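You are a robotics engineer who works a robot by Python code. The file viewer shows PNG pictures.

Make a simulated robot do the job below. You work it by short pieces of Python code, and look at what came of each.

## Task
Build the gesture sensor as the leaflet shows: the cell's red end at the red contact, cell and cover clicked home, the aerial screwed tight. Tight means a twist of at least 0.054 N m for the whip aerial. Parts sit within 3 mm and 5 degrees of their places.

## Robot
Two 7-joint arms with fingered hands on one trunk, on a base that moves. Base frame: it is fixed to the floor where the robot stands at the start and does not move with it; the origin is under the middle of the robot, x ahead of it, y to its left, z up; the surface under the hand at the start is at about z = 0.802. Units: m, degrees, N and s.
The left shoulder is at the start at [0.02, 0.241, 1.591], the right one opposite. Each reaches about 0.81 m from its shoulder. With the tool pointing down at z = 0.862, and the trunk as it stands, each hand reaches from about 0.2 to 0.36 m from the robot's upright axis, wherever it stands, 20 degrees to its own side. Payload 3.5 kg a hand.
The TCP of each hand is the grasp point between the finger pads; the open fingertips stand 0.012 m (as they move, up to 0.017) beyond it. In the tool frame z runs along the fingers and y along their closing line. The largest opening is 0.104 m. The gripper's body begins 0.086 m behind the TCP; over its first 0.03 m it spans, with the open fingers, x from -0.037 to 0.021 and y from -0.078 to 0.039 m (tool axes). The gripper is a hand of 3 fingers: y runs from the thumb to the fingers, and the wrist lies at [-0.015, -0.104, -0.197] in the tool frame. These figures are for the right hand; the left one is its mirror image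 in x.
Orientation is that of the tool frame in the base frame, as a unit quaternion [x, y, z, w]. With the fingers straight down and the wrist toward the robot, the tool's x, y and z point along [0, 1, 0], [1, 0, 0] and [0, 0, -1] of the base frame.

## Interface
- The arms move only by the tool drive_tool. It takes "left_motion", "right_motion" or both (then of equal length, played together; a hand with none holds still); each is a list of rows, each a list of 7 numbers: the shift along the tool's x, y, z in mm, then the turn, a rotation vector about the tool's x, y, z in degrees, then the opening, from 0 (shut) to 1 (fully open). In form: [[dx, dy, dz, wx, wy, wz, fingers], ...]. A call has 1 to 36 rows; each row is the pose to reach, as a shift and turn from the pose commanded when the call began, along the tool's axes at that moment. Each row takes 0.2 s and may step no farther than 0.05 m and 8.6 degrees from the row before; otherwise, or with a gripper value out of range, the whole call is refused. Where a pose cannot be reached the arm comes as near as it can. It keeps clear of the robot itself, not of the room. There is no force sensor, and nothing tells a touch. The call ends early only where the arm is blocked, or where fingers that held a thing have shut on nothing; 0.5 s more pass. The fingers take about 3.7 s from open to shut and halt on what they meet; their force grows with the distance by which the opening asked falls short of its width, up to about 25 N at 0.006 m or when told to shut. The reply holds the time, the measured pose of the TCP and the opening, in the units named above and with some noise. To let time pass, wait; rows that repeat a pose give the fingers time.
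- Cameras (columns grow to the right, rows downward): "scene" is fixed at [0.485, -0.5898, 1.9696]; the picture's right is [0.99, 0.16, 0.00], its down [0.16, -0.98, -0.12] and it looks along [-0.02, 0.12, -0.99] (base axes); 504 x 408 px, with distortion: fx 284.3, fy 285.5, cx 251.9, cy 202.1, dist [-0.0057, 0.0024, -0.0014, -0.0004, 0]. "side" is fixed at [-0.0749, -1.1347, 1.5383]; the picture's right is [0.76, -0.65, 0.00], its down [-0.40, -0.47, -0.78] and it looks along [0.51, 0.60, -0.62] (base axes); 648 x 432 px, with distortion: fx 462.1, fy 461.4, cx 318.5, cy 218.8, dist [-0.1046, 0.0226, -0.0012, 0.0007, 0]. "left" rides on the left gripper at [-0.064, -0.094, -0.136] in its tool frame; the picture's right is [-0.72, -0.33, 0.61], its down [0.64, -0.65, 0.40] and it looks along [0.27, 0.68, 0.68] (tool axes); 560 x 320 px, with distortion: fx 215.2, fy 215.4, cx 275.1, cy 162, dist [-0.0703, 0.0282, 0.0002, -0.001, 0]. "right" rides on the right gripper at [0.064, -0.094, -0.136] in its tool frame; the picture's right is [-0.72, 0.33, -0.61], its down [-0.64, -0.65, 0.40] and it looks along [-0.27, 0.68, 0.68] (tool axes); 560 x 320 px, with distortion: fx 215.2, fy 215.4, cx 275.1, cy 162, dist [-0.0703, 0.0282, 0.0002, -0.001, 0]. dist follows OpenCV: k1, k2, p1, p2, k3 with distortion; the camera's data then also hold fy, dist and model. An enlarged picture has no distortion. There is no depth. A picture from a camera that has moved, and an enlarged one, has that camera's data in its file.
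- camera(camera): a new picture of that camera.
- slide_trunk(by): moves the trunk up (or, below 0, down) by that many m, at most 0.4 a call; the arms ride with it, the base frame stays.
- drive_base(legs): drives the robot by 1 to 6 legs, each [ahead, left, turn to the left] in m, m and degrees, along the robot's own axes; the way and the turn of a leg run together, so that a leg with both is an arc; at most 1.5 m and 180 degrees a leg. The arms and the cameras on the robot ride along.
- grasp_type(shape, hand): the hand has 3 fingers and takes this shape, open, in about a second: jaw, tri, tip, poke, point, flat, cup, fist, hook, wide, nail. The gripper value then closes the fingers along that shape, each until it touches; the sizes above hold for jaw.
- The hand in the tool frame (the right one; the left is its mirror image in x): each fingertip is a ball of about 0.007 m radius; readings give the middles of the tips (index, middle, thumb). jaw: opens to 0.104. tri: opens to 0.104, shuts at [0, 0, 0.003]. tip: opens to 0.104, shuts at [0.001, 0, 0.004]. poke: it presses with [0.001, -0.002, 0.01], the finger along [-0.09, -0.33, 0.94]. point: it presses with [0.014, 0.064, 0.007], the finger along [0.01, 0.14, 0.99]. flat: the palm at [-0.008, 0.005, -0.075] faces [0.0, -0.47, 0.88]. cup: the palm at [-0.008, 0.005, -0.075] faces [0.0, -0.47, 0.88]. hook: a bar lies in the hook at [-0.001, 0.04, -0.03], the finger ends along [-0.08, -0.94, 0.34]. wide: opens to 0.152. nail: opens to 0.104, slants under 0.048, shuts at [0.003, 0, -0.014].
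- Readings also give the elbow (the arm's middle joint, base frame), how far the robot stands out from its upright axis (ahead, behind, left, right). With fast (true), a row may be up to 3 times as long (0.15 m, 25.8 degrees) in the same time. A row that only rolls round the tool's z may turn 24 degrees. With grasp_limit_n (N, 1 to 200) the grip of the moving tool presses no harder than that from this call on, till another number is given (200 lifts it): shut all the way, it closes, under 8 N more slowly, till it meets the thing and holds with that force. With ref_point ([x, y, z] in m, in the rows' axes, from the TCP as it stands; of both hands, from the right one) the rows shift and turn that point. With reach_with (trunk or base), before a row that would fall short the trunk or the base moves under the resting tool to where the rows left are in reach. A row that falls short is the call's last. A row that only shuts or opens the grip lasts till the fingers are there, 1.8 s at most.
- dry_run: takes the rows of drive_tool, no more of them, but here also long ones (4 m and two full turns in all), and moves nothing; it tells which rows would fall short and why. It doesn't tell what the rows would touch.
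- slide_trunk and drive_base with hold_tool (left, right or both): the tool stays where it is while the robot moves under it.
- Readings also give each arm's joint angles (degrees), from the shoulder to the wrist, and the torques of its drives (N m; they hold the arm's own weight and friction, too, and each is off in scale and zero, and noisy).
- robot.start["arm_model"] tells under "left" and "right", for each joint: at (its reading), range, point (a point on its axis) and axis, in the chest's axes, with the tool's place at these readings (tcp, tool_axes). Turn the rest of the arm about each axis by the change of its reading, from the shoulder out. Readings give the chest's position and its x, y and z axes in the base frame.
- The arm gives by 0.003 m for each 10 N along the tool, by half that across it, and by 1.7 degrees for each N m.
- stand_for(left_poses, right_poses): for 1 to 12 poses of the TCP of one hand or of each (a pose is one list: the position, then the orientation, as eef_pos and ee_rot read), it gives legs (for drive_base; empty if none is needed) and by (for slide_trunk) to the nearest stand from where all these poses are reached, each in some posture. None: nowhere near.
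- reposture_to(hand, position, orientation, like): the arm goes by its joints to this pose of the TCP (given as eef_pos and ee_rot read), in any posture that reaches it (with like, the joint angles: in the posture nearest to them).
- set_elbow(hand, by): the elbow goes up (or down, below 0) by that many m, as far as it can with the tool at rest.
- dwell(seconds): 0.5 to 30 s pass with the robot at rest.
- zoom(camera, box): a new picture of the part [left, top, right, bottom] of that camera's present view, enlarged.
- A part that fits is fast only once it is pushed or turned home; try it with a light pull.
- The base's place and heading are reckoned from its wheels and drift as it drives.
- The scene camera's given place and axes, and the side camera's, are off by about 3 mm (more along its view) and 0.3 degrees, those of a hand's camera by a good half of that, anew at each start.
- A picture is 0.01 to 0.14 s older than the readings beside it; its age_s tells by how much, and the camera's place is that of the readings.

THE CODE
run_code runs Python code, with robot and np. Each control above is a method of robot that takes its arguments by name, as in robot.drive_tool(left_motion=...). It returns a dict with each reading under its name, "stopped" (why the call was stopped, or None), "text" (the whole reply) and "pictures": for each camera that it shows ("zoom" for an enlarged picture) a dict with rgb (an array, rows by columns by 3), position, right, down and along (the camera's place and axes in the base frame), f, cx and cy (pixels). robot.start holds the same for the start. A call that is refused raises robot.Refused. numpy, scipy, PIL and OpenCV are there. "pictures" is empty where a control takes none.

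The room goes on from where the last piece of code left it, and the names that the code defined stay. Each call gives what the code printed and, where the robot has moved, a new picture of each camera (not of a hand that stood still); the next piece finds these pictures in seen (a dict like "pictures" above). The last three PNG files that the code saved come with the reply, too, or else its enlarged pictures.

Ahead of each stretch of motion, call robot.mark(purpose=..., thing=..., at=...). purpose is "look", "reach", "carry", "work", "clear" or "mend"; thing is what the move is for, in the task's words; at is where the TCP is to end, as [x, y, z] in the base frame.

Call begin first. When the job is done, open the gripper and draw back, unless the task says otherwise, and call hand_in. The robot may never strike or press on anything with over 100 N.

Request:
begin()

```text
The code runs in /workdir/runs/start0.
time_s: 0.0
left_eef_pos: [0.28, -0.044, 1.1207]
left_ee_rot: [0.707, 0.707, 0.0, 0.0]
left_width: 0.1033
left_shape: jaw
left_fingertips: [[-0.0062, 0.0583, 0.0032], [0.0104, 0.0591, 0.0036], [0.0003, -0.0592, 0.0027]]
left_joint angles: [5.4, 1.8, -65.2, 101.0, -27.8, -85.5, 64.0]
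left_joint torques: [4.64, -5.42, 0.27, 5.31, -0.5, 0.35, 0.13]
left_elbow: [0.0604, 0.2265, 1.2882]
right_eef_pos: [0.2791, -0.3889, 1.0679]
right_ee_rot: [0.707, 0.708, 0.0, 0.0]
right_width: 0.1036
right_shape: jaw
right_fingertips: [[0.0062, 0.0577, 0.0036], [-0.0107, 0.0589, 0.0039], [-0.0005, -0.0588, 0.0011]]
right_joint angles: [-32.0, 36.3, 3.0, 105.9, 26.2, -36.1, 11.8]
right_joint torques: [0.88, 6.99, 4.66, 2.37, -0.06, 0.63, 0.03]
right_elbow: [-0.0814, -0.4171, 1.3688]
trunk travel left (down, up): [-0.685, 0.069]
robot x, y, heading: [-0.0, 0.0016, 0.2]
stands out: [0.356, 0.24, 0.304, 0.487]
chest position: [-0.0, 0.0003, 1.5902]
chest axes: [[1.0, 0.0, -0.0012], [0.0, 1.0, 0.0], [0.0012, 0.0, 1.0]]
at 0 s; pictures: scene, right, left, side
```

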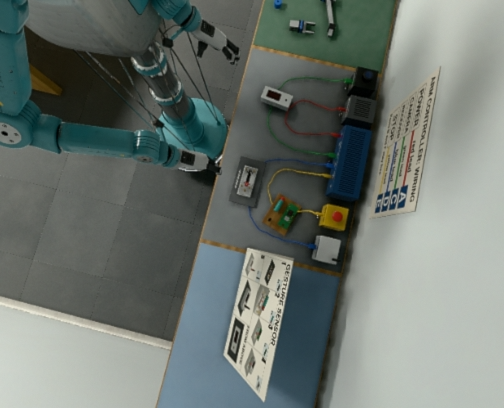

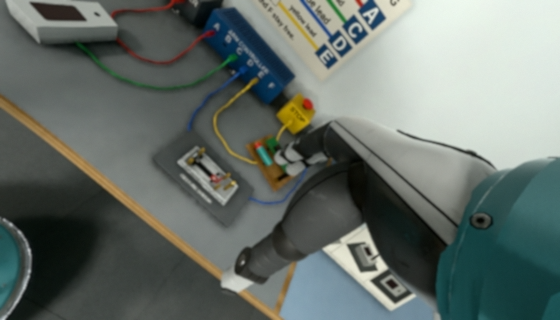

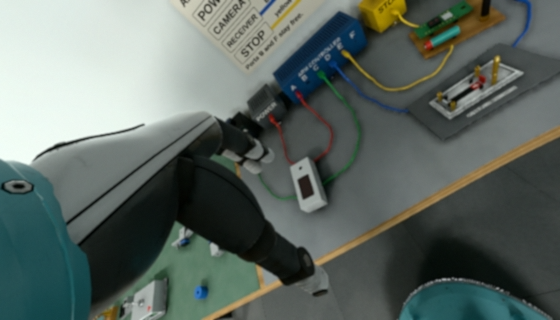

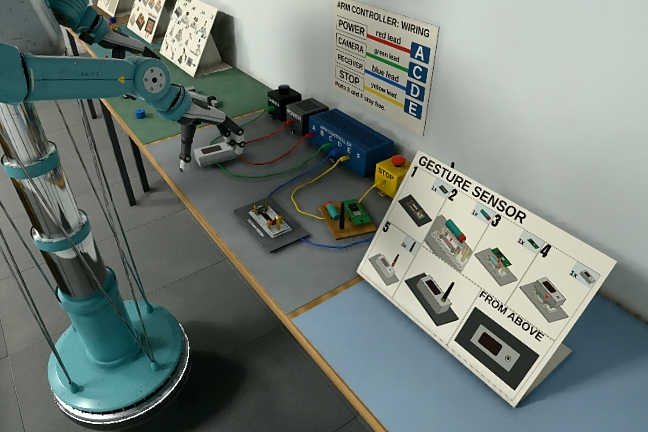

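```python
from PIL import Image
import cv2
def sv(p,name,scale=1):
    im=Image.fromarray(p['rgb'] if isinstance(p,dict) else p)
    if scale!=1: im=im.resize((int(im.width*scale),int(im.height*scale)),Image.LANCZOS)
    im.save(name)
def Z(cam,box,name=None,scale=1):
    r=robot.zoom(camera=cam,box=box)
    p=r['pictures']['zoom']
    if name: sv(p,name,scale)
    return p
p=Z('side',[350,140,630,420],'a.png',1.5)
print(p['rgb'].shape,{k:v for k,v in p.items() if k!='rgb'})
p=Z('side',[385,160,505,270],'b.png',1.5)
p=Z('side',[470,220,600,330],'c.png',1.5)
print(robot.start.keys()); print(robot.start['arm_model'])
```

```text
(436, 648, 3) {'position': array([-0.0749, -1.1347,  1.5383]), 'right': array([ 0.7593, -0.6508,  0.    ]), 'down': array([-0.4038, -0.4711, -0.7842]), 'along': array([ 0.5103,  0.5954, -0.6205]), 'f': 675.2, 'cx': 124.1, 'cy': 120.6, 'age_s': 0.077}
dict_keys(['stopped', 'text', 'time_s', 'left_eef_pos', 'left_ee_rot', 'left_width', 'left_shape', 'left_fingertips', 'left_joint angles', 'left_joint torques', 'left_elbow', 'right_eef_pos', 'right_ee_rot', 'right_width', 'right_shape', 'right_fingertips', 'right_joint angles', 'right_joint torques', 'right_elbow', 'trunk travel left (down, up)', 'robot x, y, heading', 'stands out', 'chest position', 'chest axes', 'pictures', 'arm_model'])
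{'left': {'at': [5.42, 1.78, -65.17, 100.98, -27.8, -85.53, 64.04], 'range': [[-66.0, 170.0], [-23.0, 147.0], [-147.0, 147.0], [2.0, 144.0], [-164.0, 164.0], [-115.0, 115.0], [-172.0, 172.0]], 'point': [[0.02, 0.1735, 0.0], [0.02, 0.2405, 0.0], [0.0285, 0.2433, -0.09], [0.0606, 0.2238, -0.2998], [0.1007, 0.1399, -0.3099], [0.1755, -0.0298, -0.2718], [0.2087, -0.0299, -0.3157]], 'axis': [[0.0, -1.0, 0.0], [0.9955, 0.0, 0.0945], [-0.0944, -0.031, 0.9951], [-0.9022, -0.4198, -0.0987], [-0.3951, 0.8964, -0.2009], [-0.7175, -0.4377, -0.5419], [-0.6028, 0.0002, 0.7979]], 'slides': [False, False, False, False, False, False, False], 'tcp': [0.2802, -0.045, -0.469], 'tool_axes': [[0.0001, 1.0, -0.0002], [1.0, -0.0001, 0.0012], [0.0012, -0.0002, -1.0]]}, 'right': {'at': [-31.99, 36.31, 3.02, 105.86, 26.23, -36.13, 11.77], 'range': [[-66.0, 170.0], [-23.0, 147.0], [-147.0, 147.0], [2.0, 144.0], [-164.0, 164.0], [-115.0, 115.0], [-172.0, 172.0]], 'point': [[0.02, -0.1735, 0.0], [0.02, -0.2405, 0.0], [-0.0186, -0.2941, -0.0618], [-0.0839, -0.4204, -0.2206], [-0.0046, -0.4263, -0.2698], [0.1748, -0.4034, -0.326], [0.2079, -0.4034, -0.3699]], 'axis': [[0.0, -1.0, 0.0], [-0.8481, 0.0, 0.5298], [-0.4269, -0.5922, -0.6834], [0.2686, -0.8047, 0.5295], [0.9473, 0.121, -0.2967], [0.1637, -0.9787, 0.1237], [0.6027, 0.0, -0.798]], 'slides': [False, False, False, False, False, False, False], 'tcp': [0.2794, -0.3883, -0.5231], 'tool_axes': [[-0.001, 1.0, -0.0008], [1.0, 0.001, 0.0011], [0.0011, -0.0008, -1.0]]}}
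at 0 s; pictures: a.png, b.png, c.png
```

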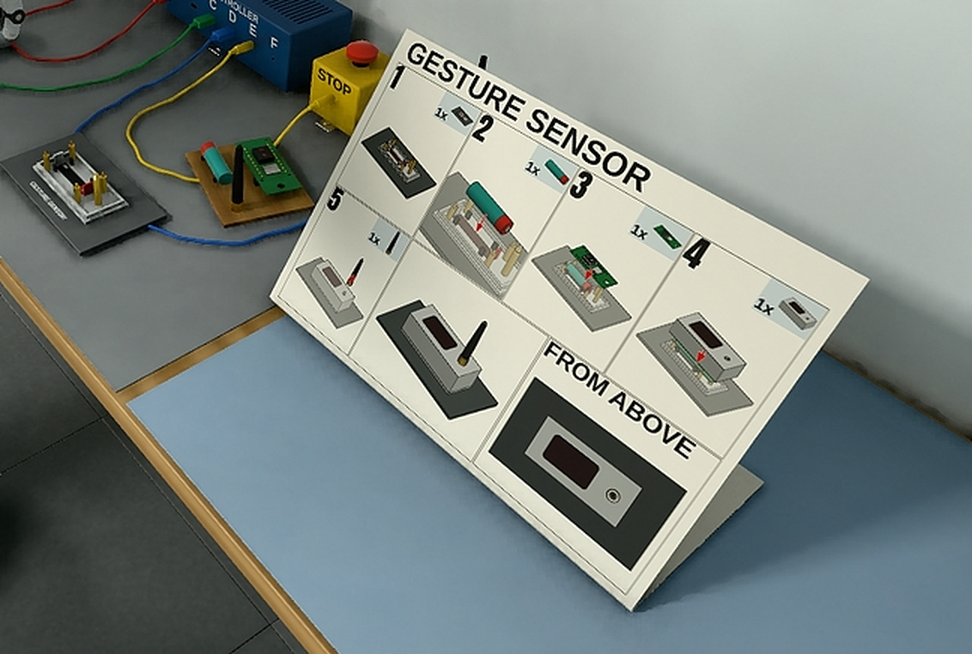

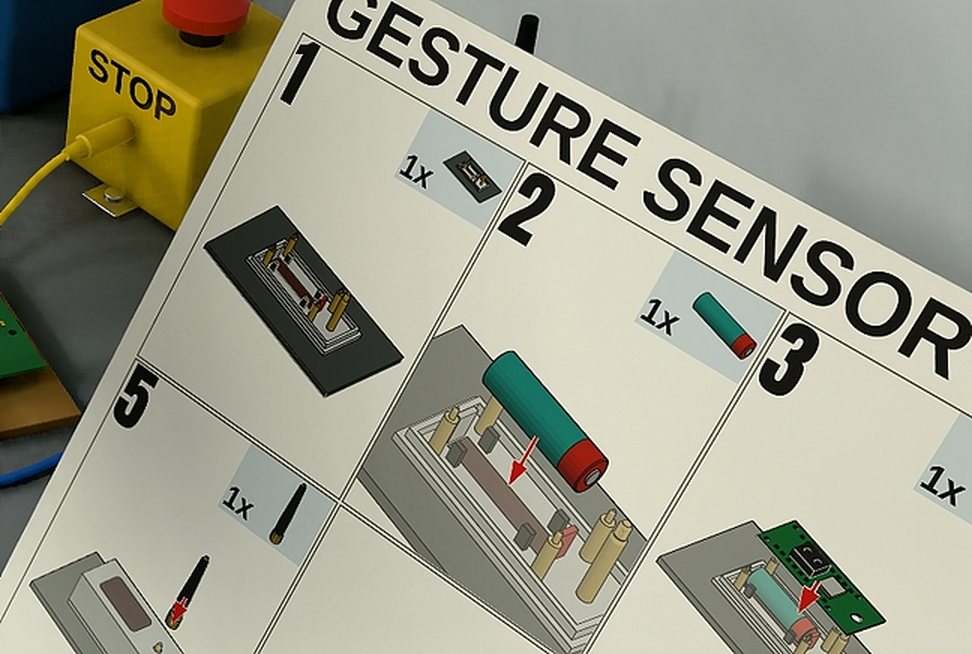

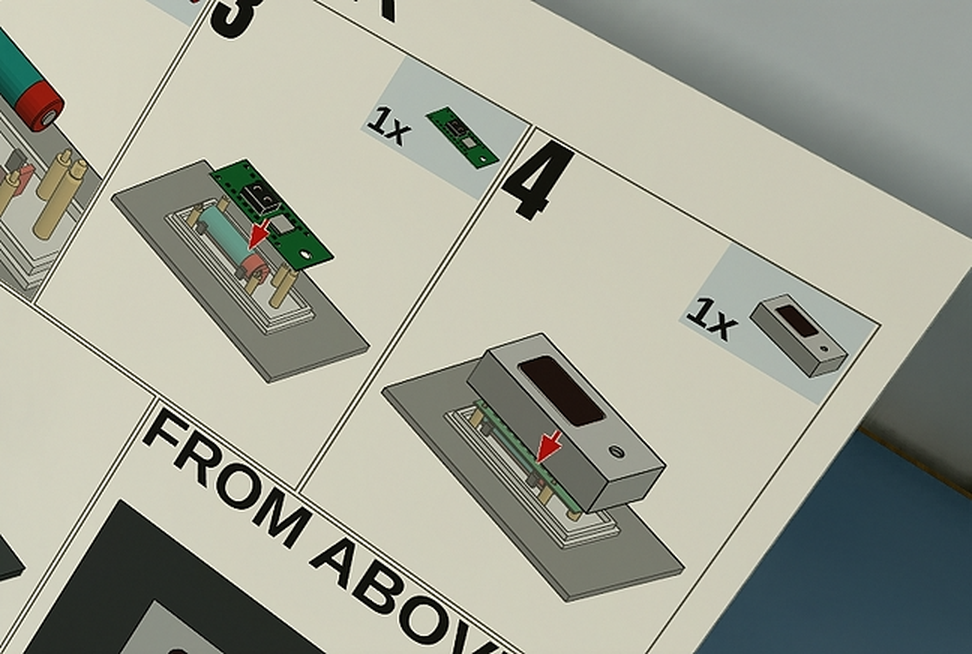

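```python
S1=Z('scene',[220,145,304,213],'a.png',2)
S2=Z('scene',[240,180,324,248],'b.png',2)
S3=Z('scene',[236,65,320,133],'c.png',2)
for s in (S1,S2,S3): print(s['rgb'].shape,{k:v for k,v in s.items() if k!='rgb'})
```

```text
(408, 504, 3) {'position': array([ 0.485 , -0.5898,  1.9696]), 'right': array([0.9863, 0.1647, 0.    ]), 'down': array([ 0.1635, -0.9789, -0.1227]), 'along': array([-0.0202,  0.121 , -0.9924]), 'f': 1704.2, 'cx': 191.4, 'cy': 342.0, 'age_s': 0.058}
(408, 504, 3) {'position': array([ 0.485 , -0.5898,  1.9696]), 'right': array([0.9863, 0.1647, 0.    ]), 'down': array([ 0.1635, -0.9789, -0.1227]), 'along': array([-0.0202,  0.121 , -0.9924]), 'f': 1704.2, 'cx': 71.2, 'cy': 132.8, 'age_s': 0.058}
(408, 504, 3) {'position': array([ 0.485 , -0.5898,  1.9696]), 'right': array([0.9863, 0.1647, 0.    ]), 'down': array([ 0.1635, -0.9789, -0.1227]), 'along': array([-0.0202,  0.121 , -0.9924]), 'f': 1704.2, 'cx': 95.1, 'cy': 819.1, 'age_s': 0.058}
at 0 s; pictures: a.png, b.png, c.png
```

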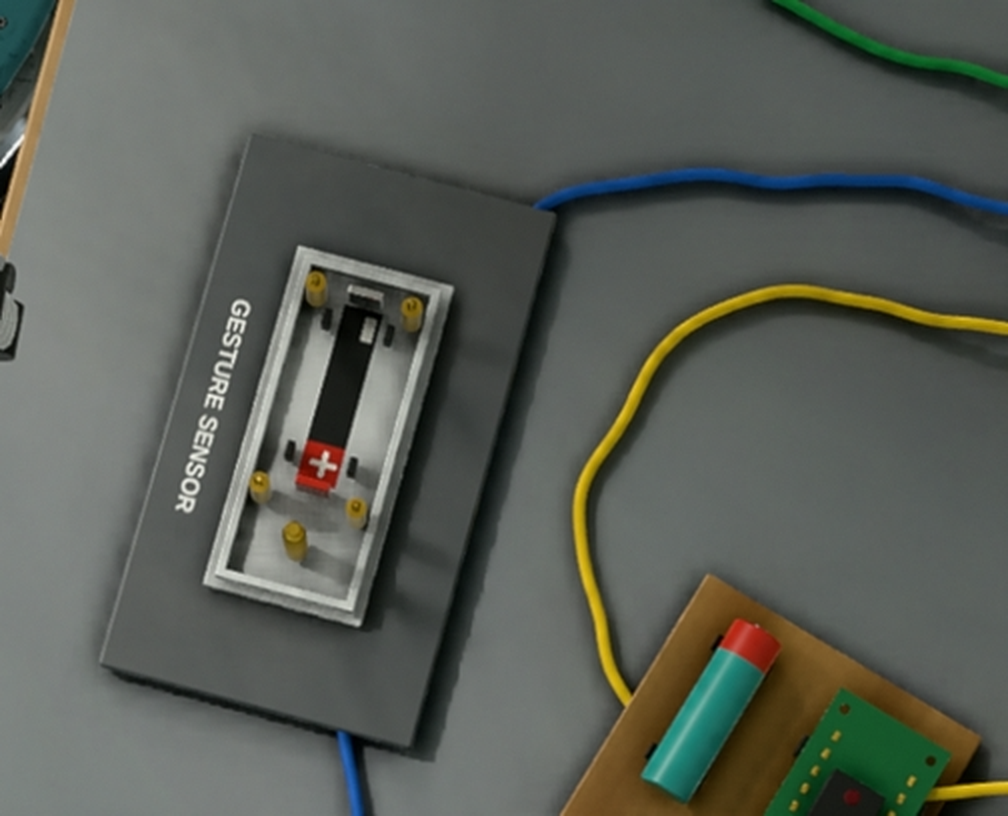

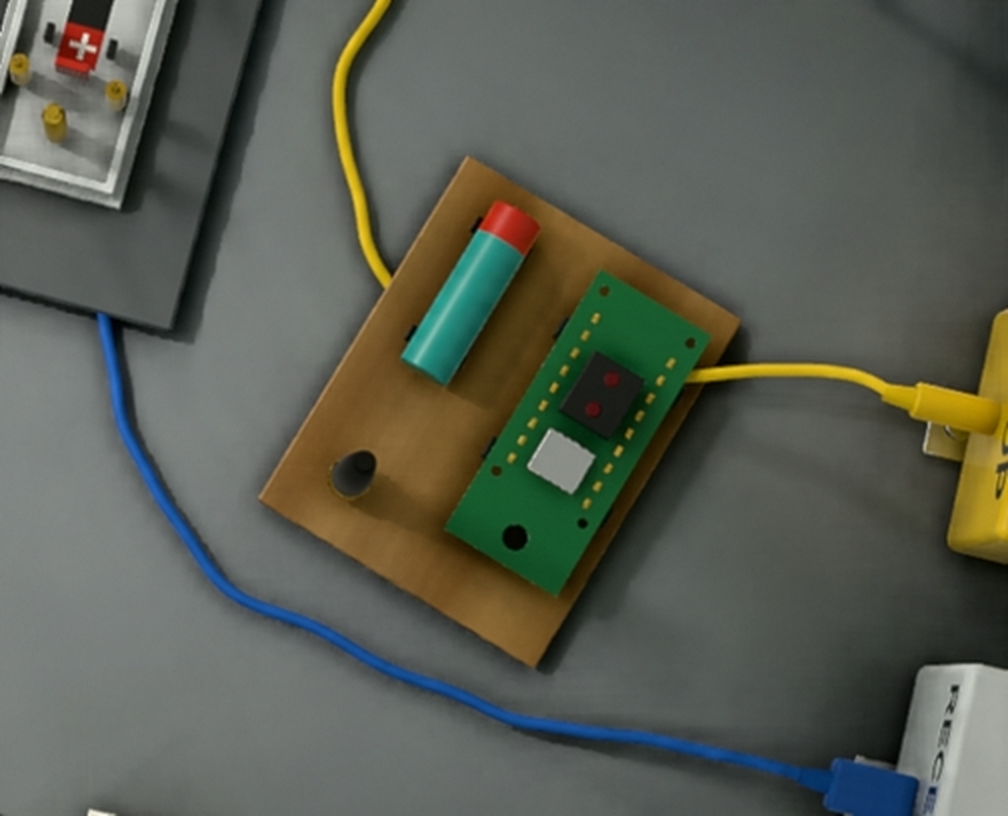

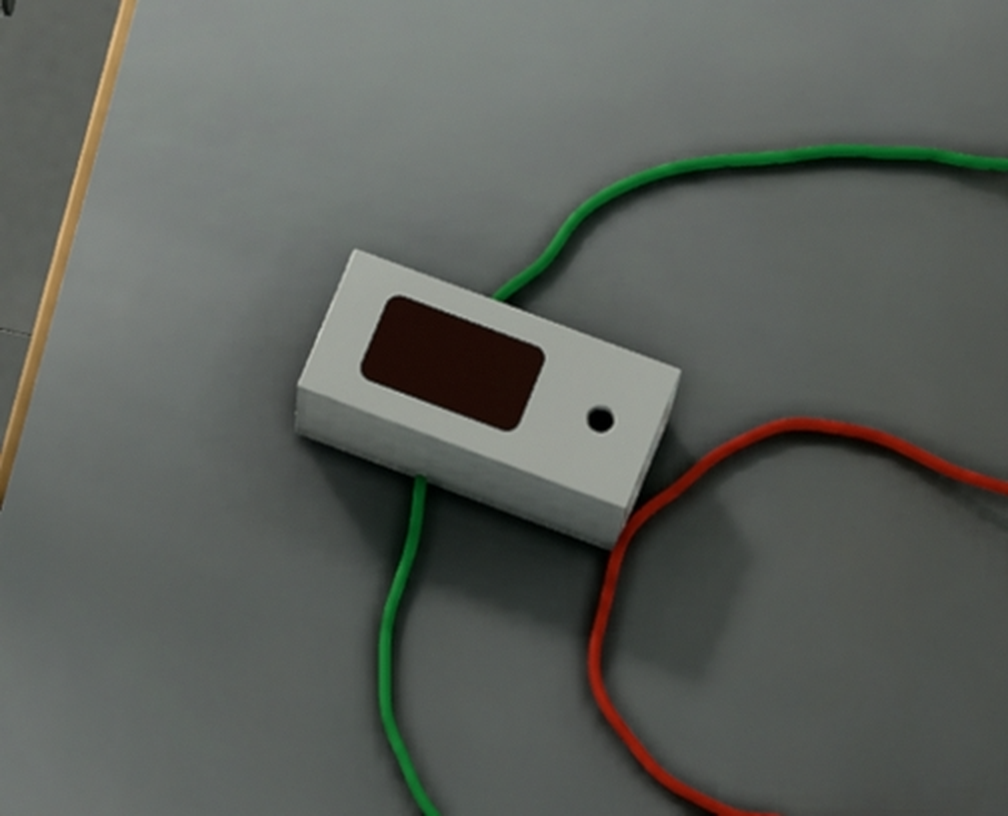

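```python
D1=Z('side',[220,185,328,257],'a.png',2)
D2=Z('side',[295,180,403,252],'b.png',2)
D3=Z('side',[165,115,273,187],'c.png',2)
for s in (D1,D2,D3): print(s['rgb'].shape,{k:v for k,v in s.items() if k!='rgb'})
```

```text
(436, 648, 3) {'position': array([-0.0749, -1.1347,  1.5383]), 'right': array([ 0.7593, -0.6508,  0.    ]), 'down': array([-0.4038, -0.4711, -0.7842]), 'along': array([ 0.5103,  0.5954, -0.6205]), 'f': 2756.9, 'cx': 591.3, 'cy': 204.6, 'age_s': 0.077}
(436, 648, 3) {'position': array([-0.0749, -1.1347,  1.5383]), 'right': array([ 0.7593, -0.6508,  0.    ]), 'down': array([-0.4038, -0.4711, -0.7842]), 'along': array([ 0.5103,  0.5954, -0.6205]), 'f': 2763.7, 'cx': 140.6, 'cy': 234.7, 'age_s': 0.077}
(436, 648, 3) {'position': array([-0.0749, -1.1347,  1.5383]), 'right': array([ 0.7593, -0.6508,  0.    ]), 'down': array([-0.4038, -0.4711, -0.7842]), 'along': array([ 0.5103,  0.5954, -0.6205]), 'f': 2708.2, 'cx': 915.2, 'cy': 620.8, 'age_s': 0.077}
at 0 s; pictures: a.png, b.png, c.png
```

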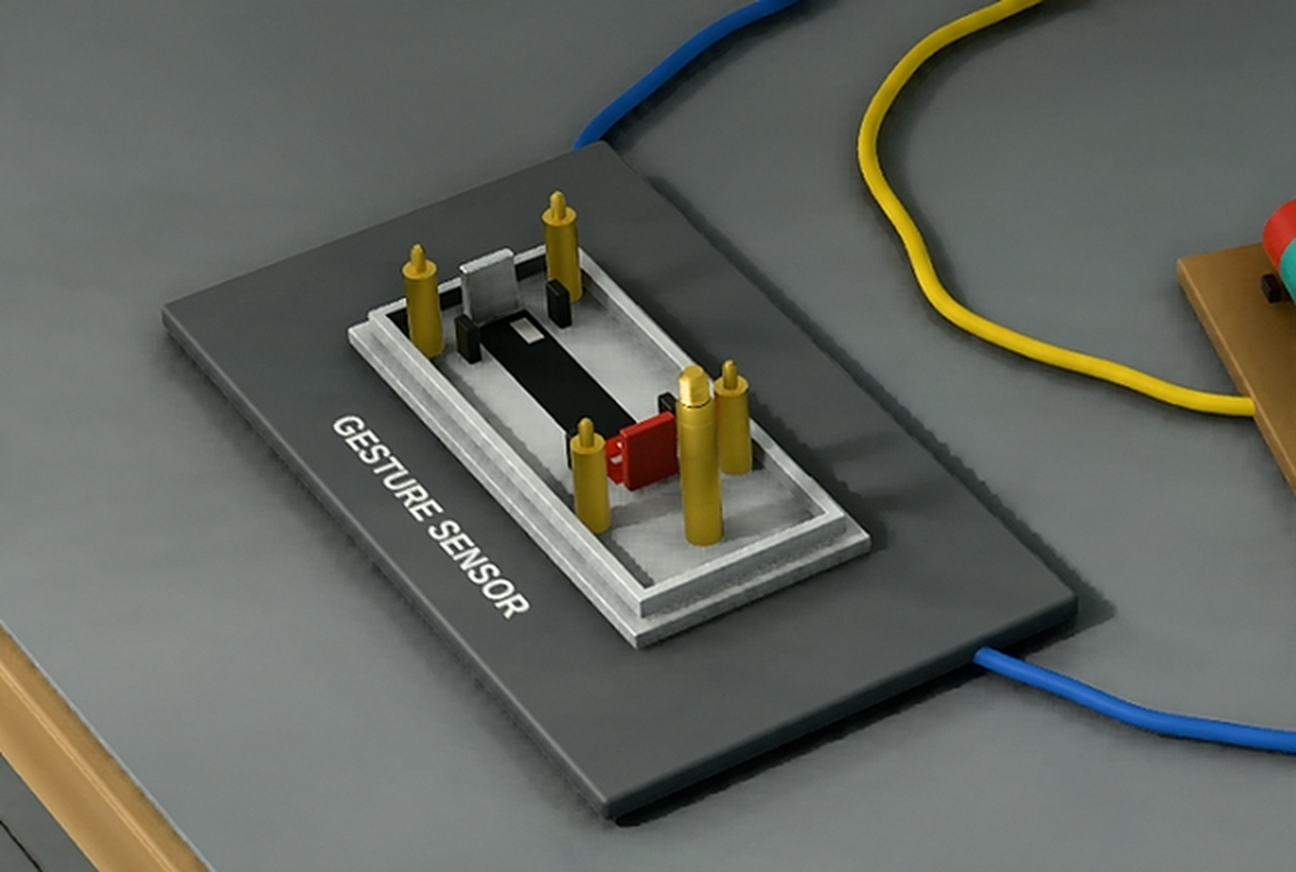

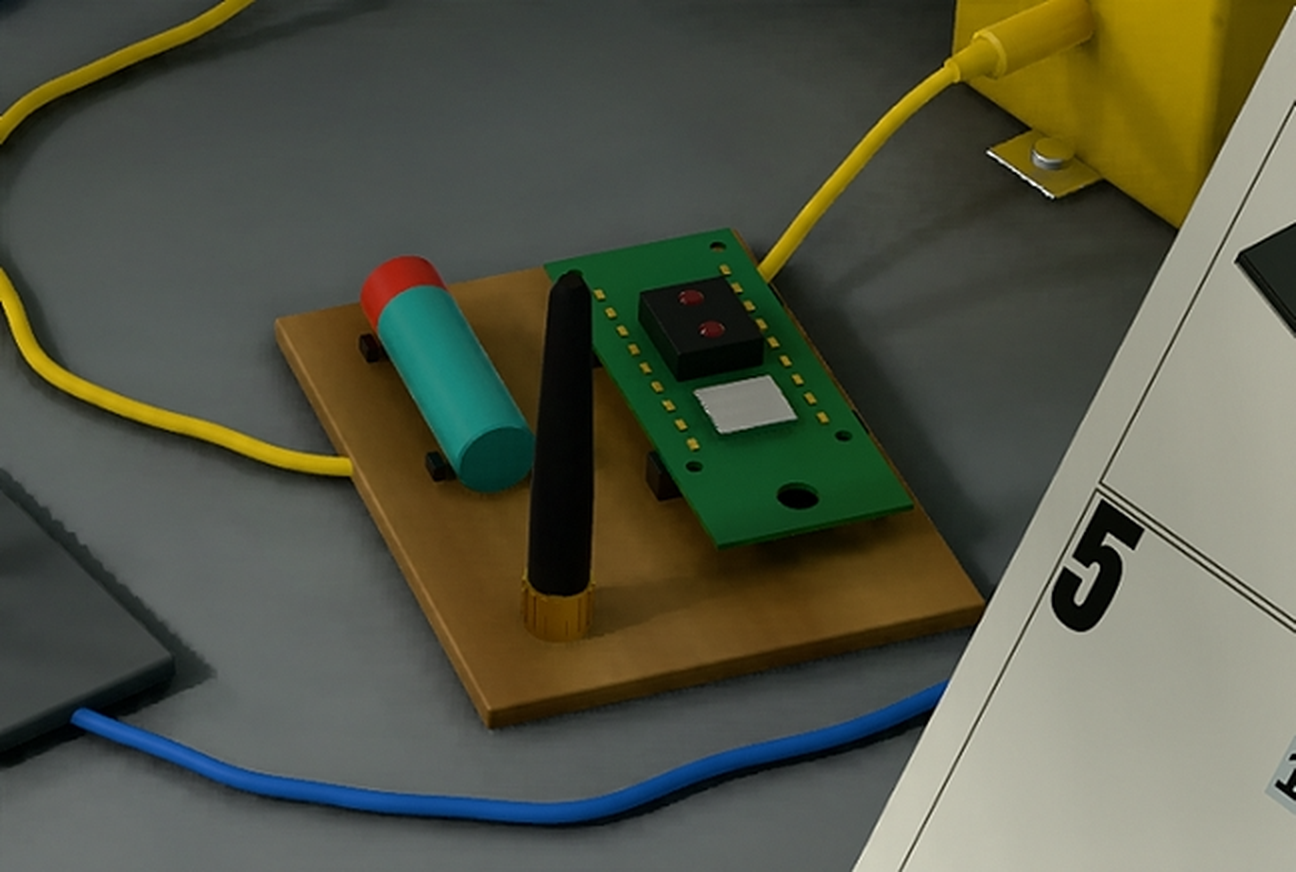

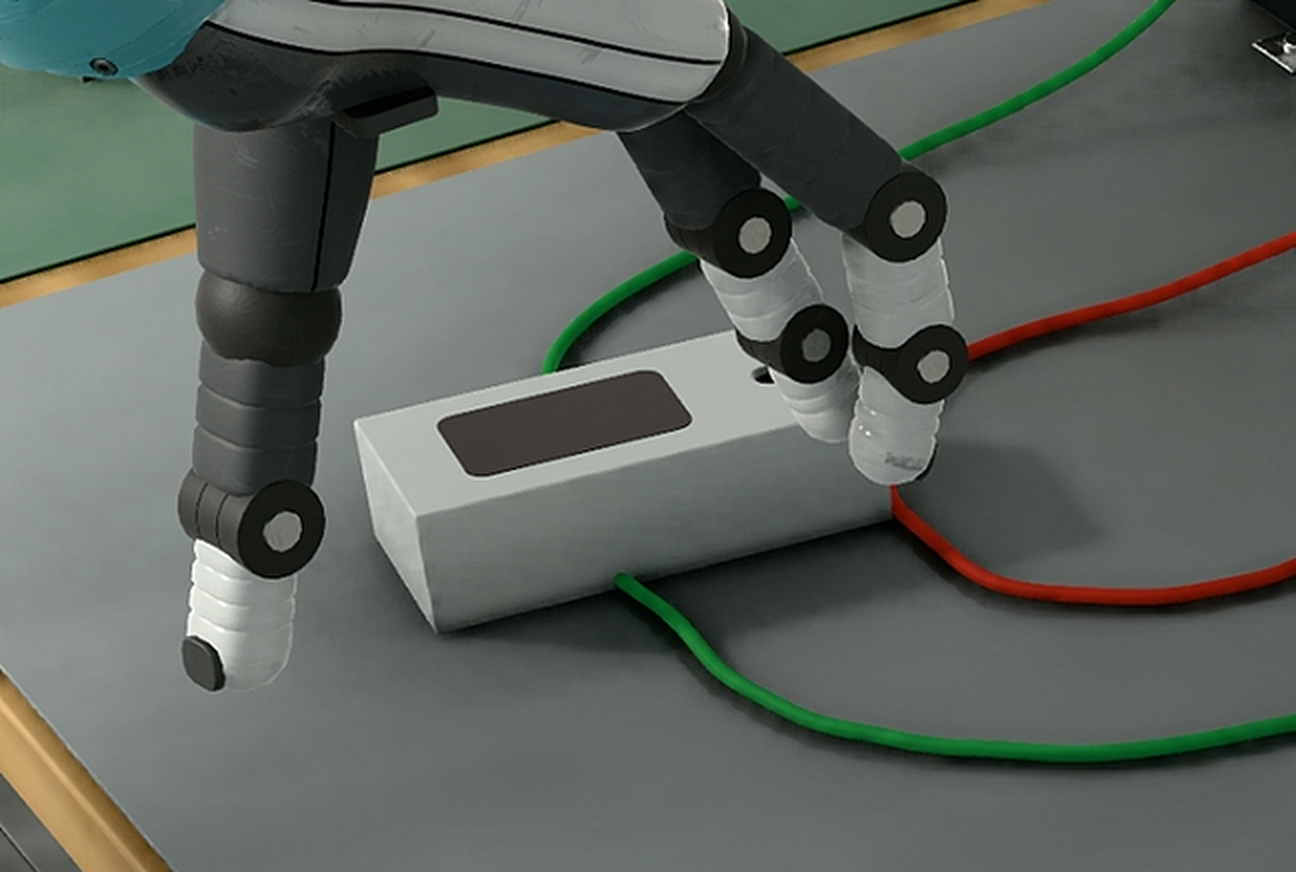

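```python
R1=Z('right',[150,130,270,230],'a.png',2)
L1=Z('left',[410,45,550,125],'b.png',2)
L2=Z('left',[400,0,510,62],'c.png',2)
for s in (R1,L1,L2): print(s['rgb'].shape,{k:v for k,v in s.items() if k!='rgb'})
```

```text
(318, 560, 3) {'position': array([ 0.184 , -0.324 ,  1.2031]), 'right': array([ 0.3278, -0.7183,  0.6137]), 'down': array([-0.6521, -0.642 , -0.4032]), 'along': array([ 0.6837, -0.268 , -0.6788]), 'f': 669.0, 'cx': 487.2, 'cy': 101.6, 'age_s': 0.032}
(318, 560, 3) {'position': array([ 0.1857, -0.1089,  1.2552]), 'right': array([-0.327 , -0.7191, -0.6131]), 'down': array([-0.6526,  0.6411, -0.4038]), 'along': array([ 0.6834,  0.2681, -0.679 ]), 'f': 809.5, 'cx': -519.2, 'cy': 461.1, 'age_s': 0.031}
(318, 560, 3) {'position': array([ 0.1857, -0.1089,  1.2552]), 'right': array([-0.327 , -0.7191, -0.6131]), 'down': array([-0.6526,  0.6411, -0.4038]), 'along': array([ 0.6834,  0.2681, -0.679 ]), 'f': 1032.6, 'cx': -620.8, 'cy': 813.9, 'age_s': 0.031}
at 0 s; pictures: a.png, b.png, c.png
```

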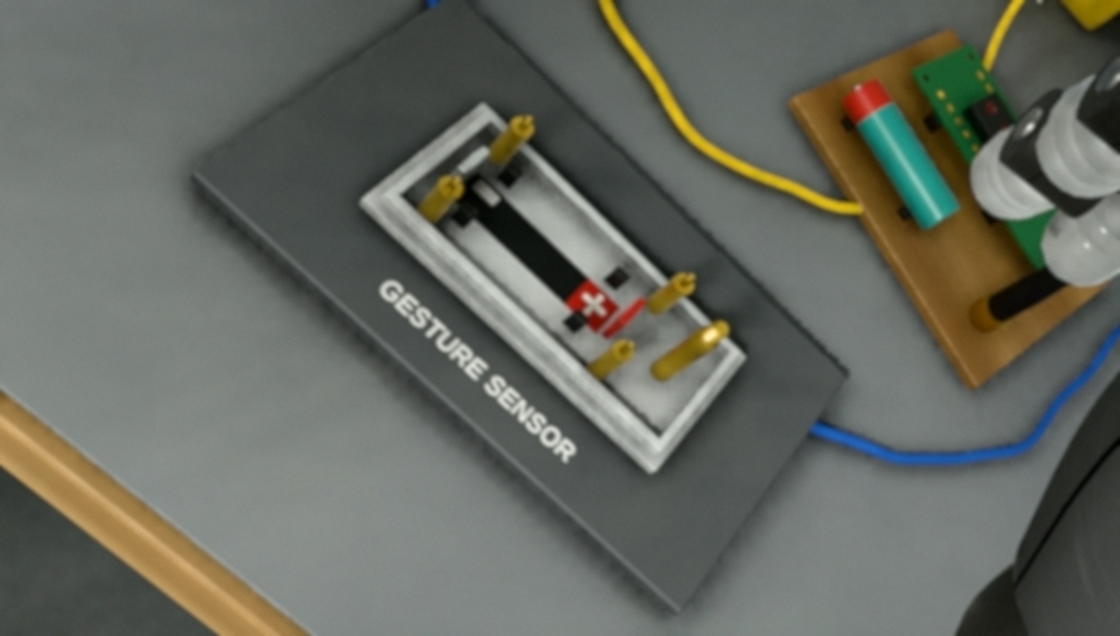

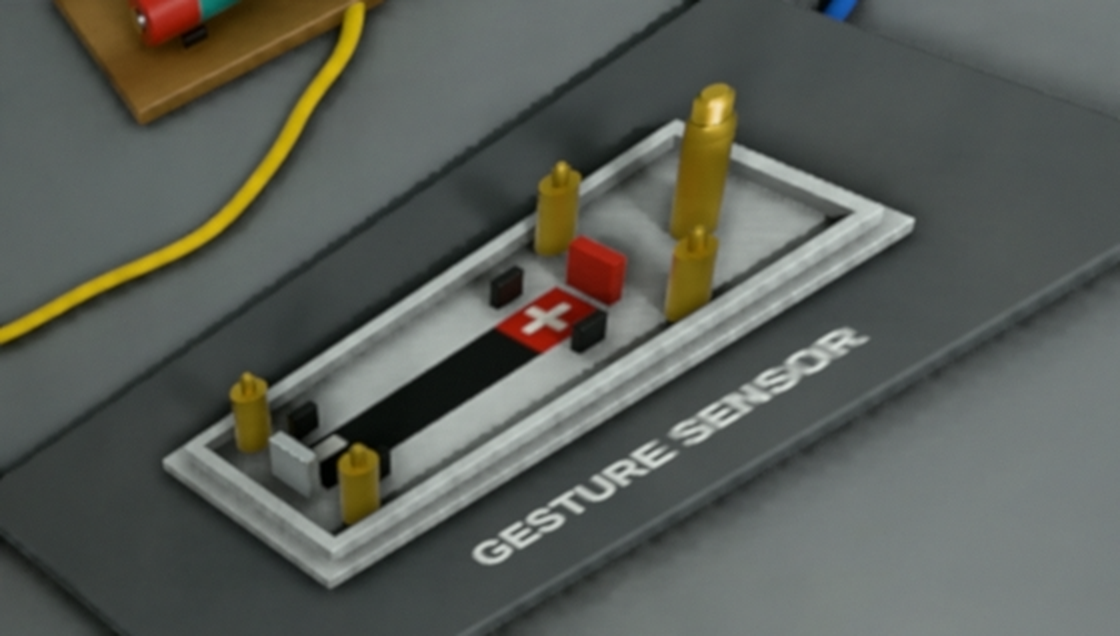

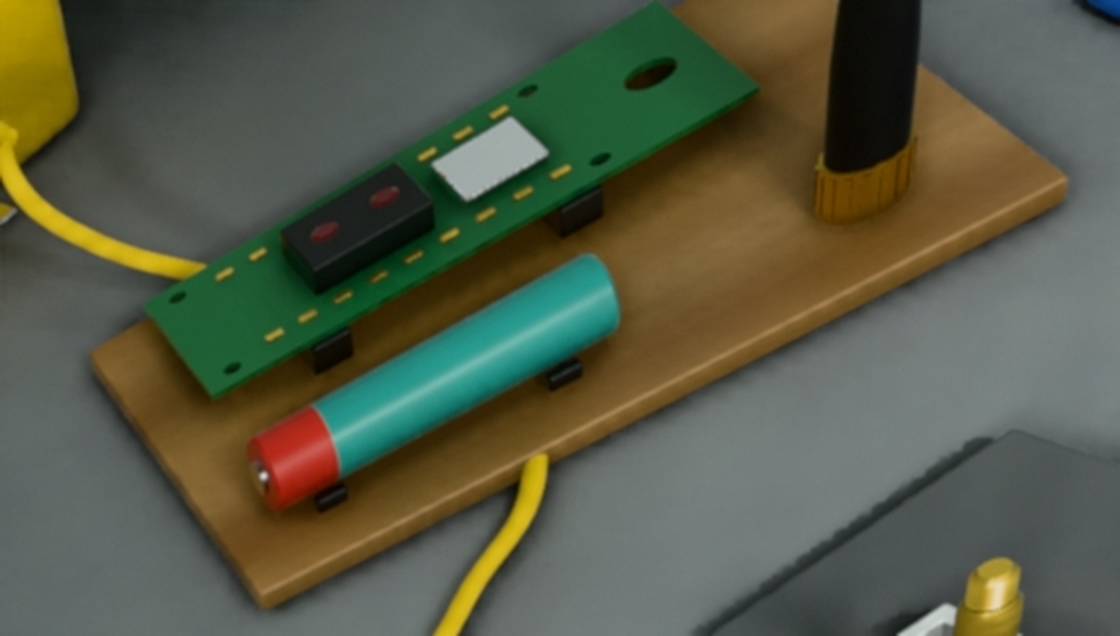

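```python
from scipy.spatial.transform import Rotation as Rot, Slerp
from scipy.optimize import least_squares
np.set_printoptions(precision=4,suppress=True,linewidth=160)
L3=Z('left',[260,150,370,220],'a.png',2)
R2=Z('right',[0,0,130,74],'b.png',2)
def camR(p):
    R=np.array([p['right'],p['down'],p['along']],float).T
    u,s,vt=np.linalg.svd(R); return u@vt
def ray(p,U,V,sc=2):
    u=(U+0.5)/sc-0.5; v=(V+0.5)/sc-0.5
    d=camR(p)@np.array([(u-p['cx'])/p['f'],(v-p['cy'])/p['f'],1]); return np.array(p['position'],float),d/np.linalg.norm(d)
def tri(rays):
    A=np.zeros((3,3));b=np.zeros(3)
    for o,d in rays:
        M=np.eye(3)-np.outer(d,d);A+=M;b+=M@o
    X=np.linalg.solve(A,b)
    return X,[round(1000*np.linalg.norm(np.cross(X-o,d)),1) for o,d in rays]
PIC=dict(S1=S1,S2=S2,S3=S3,D1=D1,D2=D2,D3=D3,R1=R1,L1=L1,L2=L2,L3=L3,R2=R2)
OBS={
'P1':dict(S1=(317,279),D1=(418,245),R1=(459,179),L1=(359,446)),
'P2':dict(S1=(414,304),D1=(558,192),R1=(530,118),L1=(248,374)),
'P3':dict(S1=(259,480),D1=(586,419),R1=(632,343),L1=(699,227)),
'P4':dict(S1=(357,506),D1=(729,361),R1=(693,276),L1=(562,163)),
'stud':dict(S1=(294,531),D1=(692,372),R1=(723,328),L1=(716,92)),
'c1':dict(S1=(298,246),D1=(348,329),R1=(359,201),L1=(331,583)),
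'c2':dict(S1=(454,286),R1=(484,101),L1=(163,460)),
'c3':dict(S1=(204,582),D1=(638,636),R1=(654,472),L1=(915,219)),
'c4':dict(S1=(361,625),D1=(870,537),R1=(747,355)),
'm1':dict(S1=(251,134),D1=(163,306),R1=(193,174)),
'm2':dict(S1=(556,213),D1=(602,141),L2=(1015,431)),
'm3':dict(S1=(100,662),D1=(609,806),R1=(677,611)),
'm4':dict(S1=(412,745),D1=(1076,592),R1=(848,373)),
'plus':dict(S1=(322,464),R1=(594,305),L1=(546,319)),
't1':dict(S2=(468,157),D2=(276,320),R1=(790,101),L2=(263,594)),
't2':dict(S2=(741,319),R1=(951,29),L2=(90,355)),
't3':dict(S2=(259,496),D2=(490,711),R1=(975,385),L2=(1067,180)),
't4':dict(S2=(537,666),D2=(985,603)),
'h1':dict(S2=(604,291),L2=(232,369),R1=(925,76)),
'h2':dict(S2=(690,343),D2=(717,246),L2=(178,297)),
'h3':dict(S2=(496,470),D2=(694,466),L2=(600,159)),
'h4':dict(S2=(582,523),D2=(843,436),L2=(528,91)),
'hb':dict(S2=(514,537),D2=(797,495),L2=(651,74)),
'b1':dict(S2=(601,270),D2=(543,264),L2=(213,392),R1=(913,70)),
'b2':dict(S2=(711,336),D2=(729,228),L2=(146,305)),
'b3':dict(S2=(446,527),D2=(720,544),L2=(759,88)),
'b4':dict(S2=(556,595),D2=(913,504),L2=(656,2)),
'v1':dict(S3=(355,249),D3=(355,420)),
'v2':dict(S3=(298,383),D3=(418,516)),
'v2b':dict(S3=(295,430),D3=(437,633)),
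}
for k,o in OBS.items():
    print(k,*tri([ray(PIC[n],*uv) for n,uv in o.items()]))
```

```text
P1 [ 0.4145 -0.3164  0.8373] [np.float64(3.2), np.float64(2.3), np.float64(1.2), np.float64(1.0)]
P2 [ 0.4484 -0.3197  0.8372] [np.float64(3.0), np.float64(2.1), np.float64(1.3), np.float64(0.9)]
P3 [ 0.4067 -0.388   0.8374] [np.float64(3.2), np.float64(2.2), np.float64(1.5), np.float64(1.1)]
P4 [ 0.4406 -0.3916  0.8375] [np.float64(3.1), np.float64(2.2), np.float64(1.4), np.float64(1.1)]
stud [ 0.4218 -0.4059  0.8526] [np.float64(3.3), np.float64(2.4), np.float64(1.3), np.float64(1.0)]
c1 [ 0.4045 -0.2989  0.8092] [np.float64(3.2), np.float64(2.1), np.float64(1.8), np.float64(0.8)]
c2 [ 0.4621 -0.3052  0.8073] [np.float64(0.8), np.float64(1.6), np.float64(1.0)]
c3 [ 0.3918 -0.4224  0.8098] [np.float64(3.0), np.float64(1.8), np.float64(2.0), np.float64(1.5)]
c4 [ 0.4484 -0.4277  0.8093] [np.float64(2.5), np.float64(2.2), np.float64(1.0)]
m1 [ 0.3815 -0.2607  0.8053] [np.float64(3.1), np.float64(1.9), np.float64(1.7)]
m2 [ 0.4441 -0.3498  0.8999] [np.float64(68.7), np.float64(23.9), np.float64(53.7)]
m3 [ 0.3616 -0.454   0.8033] [np.float64(2.8), np.float64(2.0), np.float64(1.8)]
m4 [ 0.4724 -0.4655  0.8058] [np.float64(2.5), np.float64(2.2), np.float64(0.9)]
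plus [ 0.4269 -0.3755  0.807 ] [np.float64(0.8), np.float64(1.3), np.float64(1.2)]
t1 [ 0.5636 -0.3902  0.8027] [np.float64(2.7), np.float64(2.2), np.float64(2.6), np.float64(1.2)]
t2 [ 0.6667 -0.4324  0.8012] [np.float64(1.2), np.float64(1.0), np.float64(1.2)]
t3 [ 0.5106 -0.5187  0.8033] [np.float64(2.9), np.float64(1.6), np.float64(1.7), np.float64(1.9)]
t4 [ 0.6145 -0.5589  0.8019] [np.float64(2.2), np.float64(2.2)]
h1 [ 0.6177 -0.4313  0.8119] [np.float64(0.7), np.float64(1.3), np.float64(1.2)]
h2 [ 0.6476 -0.4436  0.8146] [np.float64(2.1), np.float64(2.0), np.float64(0.8)]
h3 [ 0.5886 -0.4974  0.8147] [np.float64(2.4), np.float64(2.0), np.float64(1.2)]
h4 [ 0.6201 -0.5104  0.8146] [np.float64(2.4), np.float64(2.0), np.float64(1.2)]
hb [ 0.5981 -0.5187  0.8149] [np.float64(2.4), np.float64(2.0), np.float64(1.2)]
b1 [ 0.6137 -0.4236  0.8141] [np.float64(2.5), np.float64(2.2), np.float64(0.8), np.float64(1.2)]
b2 [ 0.6544 -0.4401  0.8141] [np.float64(2.1), np.float64(1.8), np.float64(1.1)]
b3 [ 0.5746 -0.5194  0.8143] [np.float64(2.7), np.float64(1.8), np.float64(1.8)]
b4 [ 0.6149 -0.536   0.8143] [np.float64(2.5), np.float64(1.9), np.float64(1.6)]
v1 [0.4367 0.0464 0.8359] [np.float64(1.3), np.float64(1.3)]
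v2 [ 0.4251 -0.0064  0.8357] [np.float64(0.9), np.float64(0.9)]
v2b [ 0.4249 -0.0062  0.8012] [np.float64(1.3), np.float64(1.3)]
at 0 s; pictures: a.png, b.png
```

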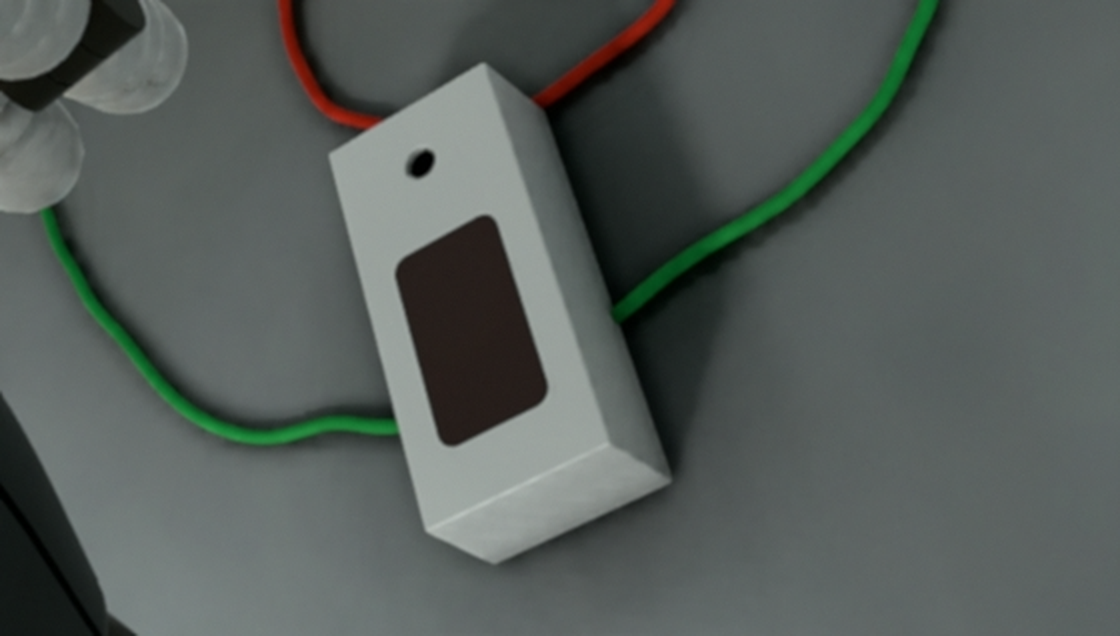

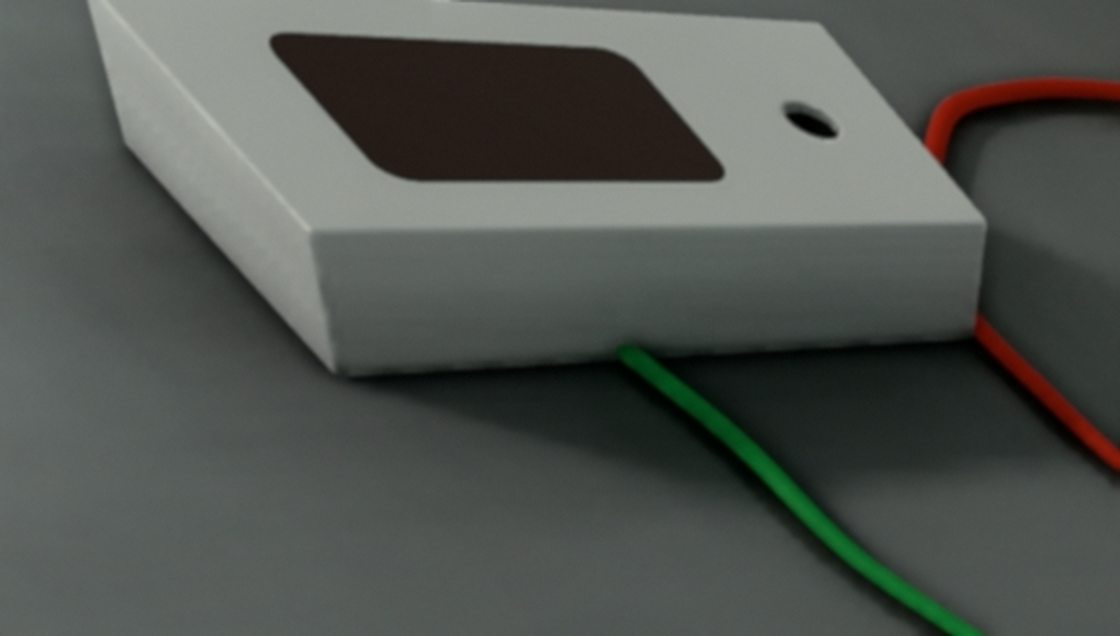

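```python
OBS['m2'].pop('L2'); OBS['m4']['L2']=(1015,431)
OBS['v1']['L3']=(425,530)
OBS['v2'].update(L3=(609,442),R2=(311,232))
OBS['v3']=dict(S3=(681,371),L3=(329,155),R2=(820,23))
OBS['v4']=dict(S3=(627,507),L3=(484,62),R2=(987,222))
OBS['v2b'].update(L3=(672,481),R2=(336,375))
OBS['v1b']=dict(L3=(494,564),R2=(125,143),D3=(373,533))
OBS['vh']=dict(S3=(600,419),L3=(420,163),R2=(810,119))
CAMS='SDRL'
def corr(name,p,c):
    R=camR(p); i=CAMS.index(name[0]); e=c[i]
    return np.array(p['position'],float)+R@e[:3], R@Rot.from_rotvec(e[3:]).as_matrix()
def proj(name,p,X,c=None,sc=2):
    if c is None: c=CC
    o,R=corr(name,p,c); q=(np.atleast_2d(X)-o)@R
    uv=np.stack([q[:,0]/q[:,2]*p['f']+p['cx'],q[:,1]/q[:,2]*p['f']+p['cy']],1)
    return ((uv+0.5)*sc-0.5).squeeze()
def BA(OBS,known={},verbose=True):
    keys=list(OBS); X0=np.array([tri([ray(PIC[n],*uv) for n,uv in OBS[k].items()])[0] if len(OBS[k])>1 else known[k][0] for k in keys])
    sig=np.array([[.003,.003,.005]+[np.radians(.3)]*3]*2+[[.0017,.0017,.0025]+[np.radians(.18)]*3]*2)
    def f(x):
        c=x[:24].reshape(4,6); X=x[24:].reshape(-1,3); r=[(c/sig).ravel()]
        for k,Xk in zip(keys,X):
            for n,uv in OBS[k].items(): r.append((proj(n,PIC[n],Xk,c)-uv)/1.5)
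            if k in known: r.append((Xk-known[k][0])/known[k][1])
        return np.concatenate(r)
    s=least_squares(f,np.r_[np.zeros(24),X0.ravel()],loss='soft_l1',x_scale=1e-3)
    c=s.x[:24].reshape(4,6); X=dict(zip(keys,s.x[24:].reshape(-1,3)))
    cov=np.linalg.inv(s.jac.T@s.jac); sd=np.sqrt(np.diag(cov))[24:].reshape(-1,3)
    if verbose:
        print(np.c_[c[:,:3]*1000,np.degrees(c[:,3:])])
        for i,k in enumerate(keys): print(k,X[k],(sd[i]*1000).round(1),{n:tuple(np.round(proj(n,PIC[n],X[k],c)-uv,1).tolist()) for n,uv in OBS[k].items()})
    return c,X
CC,PT=BA(OBS)
```

```text
[[-1.4642 -3.0208 -3.9751  0.0525 -0.1177  0.3656]
 [-0.5653  0.621  -3.0159  0.0128 -0.0138  0.0738]
 [-0.0097 -1.0741 -0.4044  0.0158 -0.0622 -0.1357]
 [ 1.6877 -0.5911  1.7465 -0.0788 -0.1301  0.0632]]
P1 [ 0.4127 -0.3144  0.8388] [2.1 1.8 2.5] {'S1': (-1.3, -0.8), 'D1': (0.7, 0.5), 'R1': (-0.5, -0.5), 'L1': (-0.1, -0.6)}
P2 [ 0.4466 -0.3179  0.8387] [2.2 1.8 2.6] {'S1': (-1.7, -0.4), 'D1': (0.3, 0.3), 'R1': (0.6, -0.1), 'L1': (-0.6, 0.0)}
P3 [ 0.4051 -0.3858  0.8386] [2.1 1.8 2.5] {'S1': (0.6, -1.3), 'D1': (0.5, -0.2), 'R1': (0.2, 0.5), 'L1': (0.5, 0.3)}
P4 [ 0.4389 -0.3895  0.8386] [2.2 1.8 2.5] {'S1': (-0.5, -1.1), 'D1': (0.7, -0.0), 'R1': (0.0, 0.1), 'L1': (0.1, 0.1)}
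stud [ 0.4202 -0.4036  0.8536] [2.1 1.8 2.4] {'S1': (-0.3, -1.6), 'D1': (1.6, -0.2), 'R1': (-1.1, -0.0), 'L1': (0.5, -0.0)}
c1 [ 0.403  -0.297   0.8109] [2.2 1.8 2.7] {'S1': (0.1, -0.7), 'D1': (-0.7, 1.1), 'R1': (1.9, -1.2), 'L1': (0.1, -0.0)}
c2 [ 0.459  -0.3029  0.8116] [2.3 1.8 2.8] {'S1': (-0.1, -0.2), 'R1': (-0.2, 0.8), 'L1': (-0.5, -0.4)}
c3 [ 0.3904 -0.4204  0.8108] [2.1 1.9 2.6] {'S1': (0.4, 2.2), 'D1': (-1.1, 0.0), 'R1': (1.4, -1.6), 'L1': (0.2, 0.7)}
c4 [ 0.446  -0.426   0.8105] [2.2 1.9 2.7] {'S1': (-0.0, 0.5), 'D1': (0.5, -0.9), 'R1': (-2.0, 1.1)}
m1 [ 0.3796 -0.259   0.8069] [2.1 1.8 2.7] {'S1': (-0.5, -0.4), 'D1': (-0.3, 0.7), 'R1': (0.8, -1.1)}
m2 [ 0.4902 -0.27    0.806 ] [2.4 2.  2.9] {'S1': (-0.1, -0.1), 'D1': (0.1, 0.0)}
m3 [ 0.3595 -0.4523  0.8048] [2.1 1.9 2.6] {'S1': (2.1, 0.9), 'D1': (-1.1, -0.0), 'R1': (0.3, 0.2)}
m4 [ 0.4695 -0.4642  0.8068] [2.3 2.  2.7] {'S1': (-1.4, 1.1), 'D1': (-0.5, 0.3), 'R1': (-2.4, 3.1), 'L2': (-2.7, -2.2)}
plus [ 0.4242 -0.3724  0.8114] [2.2 1.9 2.7] {'S1': (1.3, 0.0), 'R1': (-0.6, -0.9), 'L1': (1.0, 0.1)}
t1 [ 0.562  -0.3885  0.804 ] [2.6 2.  2.8] {'S2': (-0.4, -0.5), 'D2': (0.2, 0.4), 'R1': (3.9, -2.6), 'L2': (0.4, 0.7)}
t2 [ 0.6634 -0.4298  0.8033] [3.  2.1 2.9] {'S2': (-0.4, 0.6), 'R1': (-0.2, -0.6), 'L2': (-0.2, 0.0)}
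t3 [ 0.5089 -0.5171  0.8037] [2.4 2.1 2.7] {'S2': (0.3, 2.2), 'D2': (-0.6, -0.6), 'R1': (1.1, 1.2), 'L2': (-0.2, 0.6)}
t4 [ 0.6112 -0.5584  0.8027] [2.8 2.3 2.9] {'S2': (-0.3, -0.5), 'D2': (0.4, 0.0)}
h1 [ 0.6144 -0.4287  0.8141] [2.8 2.1 2.8] {'S2': (0.4, -0.8), 'L2': (-0.0, -0.0), 'R1': (0.5, 1.3)}
h2 [ 0.6458 -0.4419  0.8141] [2.9 2.1 2.8] {'S2': (-0.0, -0.3), 'D2': (0.4, -0.3), 'L2': (0.4, 0.3)}
h3 [ 0.5868 -0.4955  0.8141] [2.6 2.1 2.7] {'S2': (0.3, 0.2), 'D2': (0.0, -0.4), 'L2': (0.4, 0.4)}
h4 [ 0.6183 -0.5086  0.8139] [2.8 2.2 2.8] {'S2': (0.4, 0.0), 'D2': (0.1, -0.4), 'L2': (0.5, 0.4)}
hb [ 0.5963 -0.5168  0.8141] [2.7 2.2 2.8] {'S2': (0.8, -0.4), 'D2': (-0.0, 0.0), 'L2': (0.4, 0.1)}
b1 [ 0.612  -0.4218  0.8144] [2.8 2.  2.8] {'S2': (-0.5, -0.5), 'D2': (1.9, -1.2), 'L2': (1.2, 1.0), 'R1': (-0.5, -0.3)}
b2 [ 0.6526 -0.4385  0.8137] [2.9 2.1 2.8] {'S2': (-0.0, 0.1), 'D2': (-0.5, 0.8), 'L2': (-0.8, -0.8)}
b3 [ 0.5727 -0.5177  0.8137] [2.6 2.2 2.7] {'S2': (-0.4, 1.1), 'D2': (-0.8, 0.6), 'L2': (-1.0, -0.6)}
b4 [ 0.6131 -0.5343  0.8135] [2.7 2.2 2.8] {'S2': (0.0, 0.7), 'D2': (-0.5, 0.2), 'L2': (-0.3, -0.2)}
v1 [0.4363 0.0519 0.8348] [2.5 2.6 3.1] {'S3': (0.6, -0.5), 'D3': (0.0, -0.3), 'L3': (1.0, 0.2)}
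v2 [ 0.4244 -0.0018  0.8348] [2.4 2.3 2.9] {'S3': (1.0, 2.3), 'D3': (-1.3, 0.0), 'L3': (0.0, 0.3), 'R2': (0.2, -0.4)}
v2b [ 0.424  -0.0017  0.8005] [2.4 2.4 3.1] {'S3': (0.1, 0.9), 'D3': (-0.4, -0.7), 'L3': (-0.5, 0.6), 'R2': (0.2, 0.4)}
v3 [0.5568 0.0251 0.8347] [2.8 2.5 3. ] {'S3': (0.1, -1.1), 'L3': (-0.1, -1.7), 'R2': (-0.6, 0.9)}
v4 [ 0.5452 -0.0286  0.8342] [2.8 2.3 2.9] {'S3': (-0.4, 1.5), 'L3': (-0.9, -0.0), 'R2': (-0.2, -0.0)}
v1b [0.4354 0.0516 0.8012] [2.6 2.7 3.2] {'L3': (0.7, -0.2), 'R2': (-0.5, -0.5), 'D3': (1.1, 0.3)}
vh [0.531  0.0025 0.8352] [2.7 2.4 3. ] {'S3': (-0.1, -0.7), 'L3': (-0.1, -0.4), 'R2': (-0.1, 0.4)}
at 0 s; pictures: none, as the robot has not moved
```

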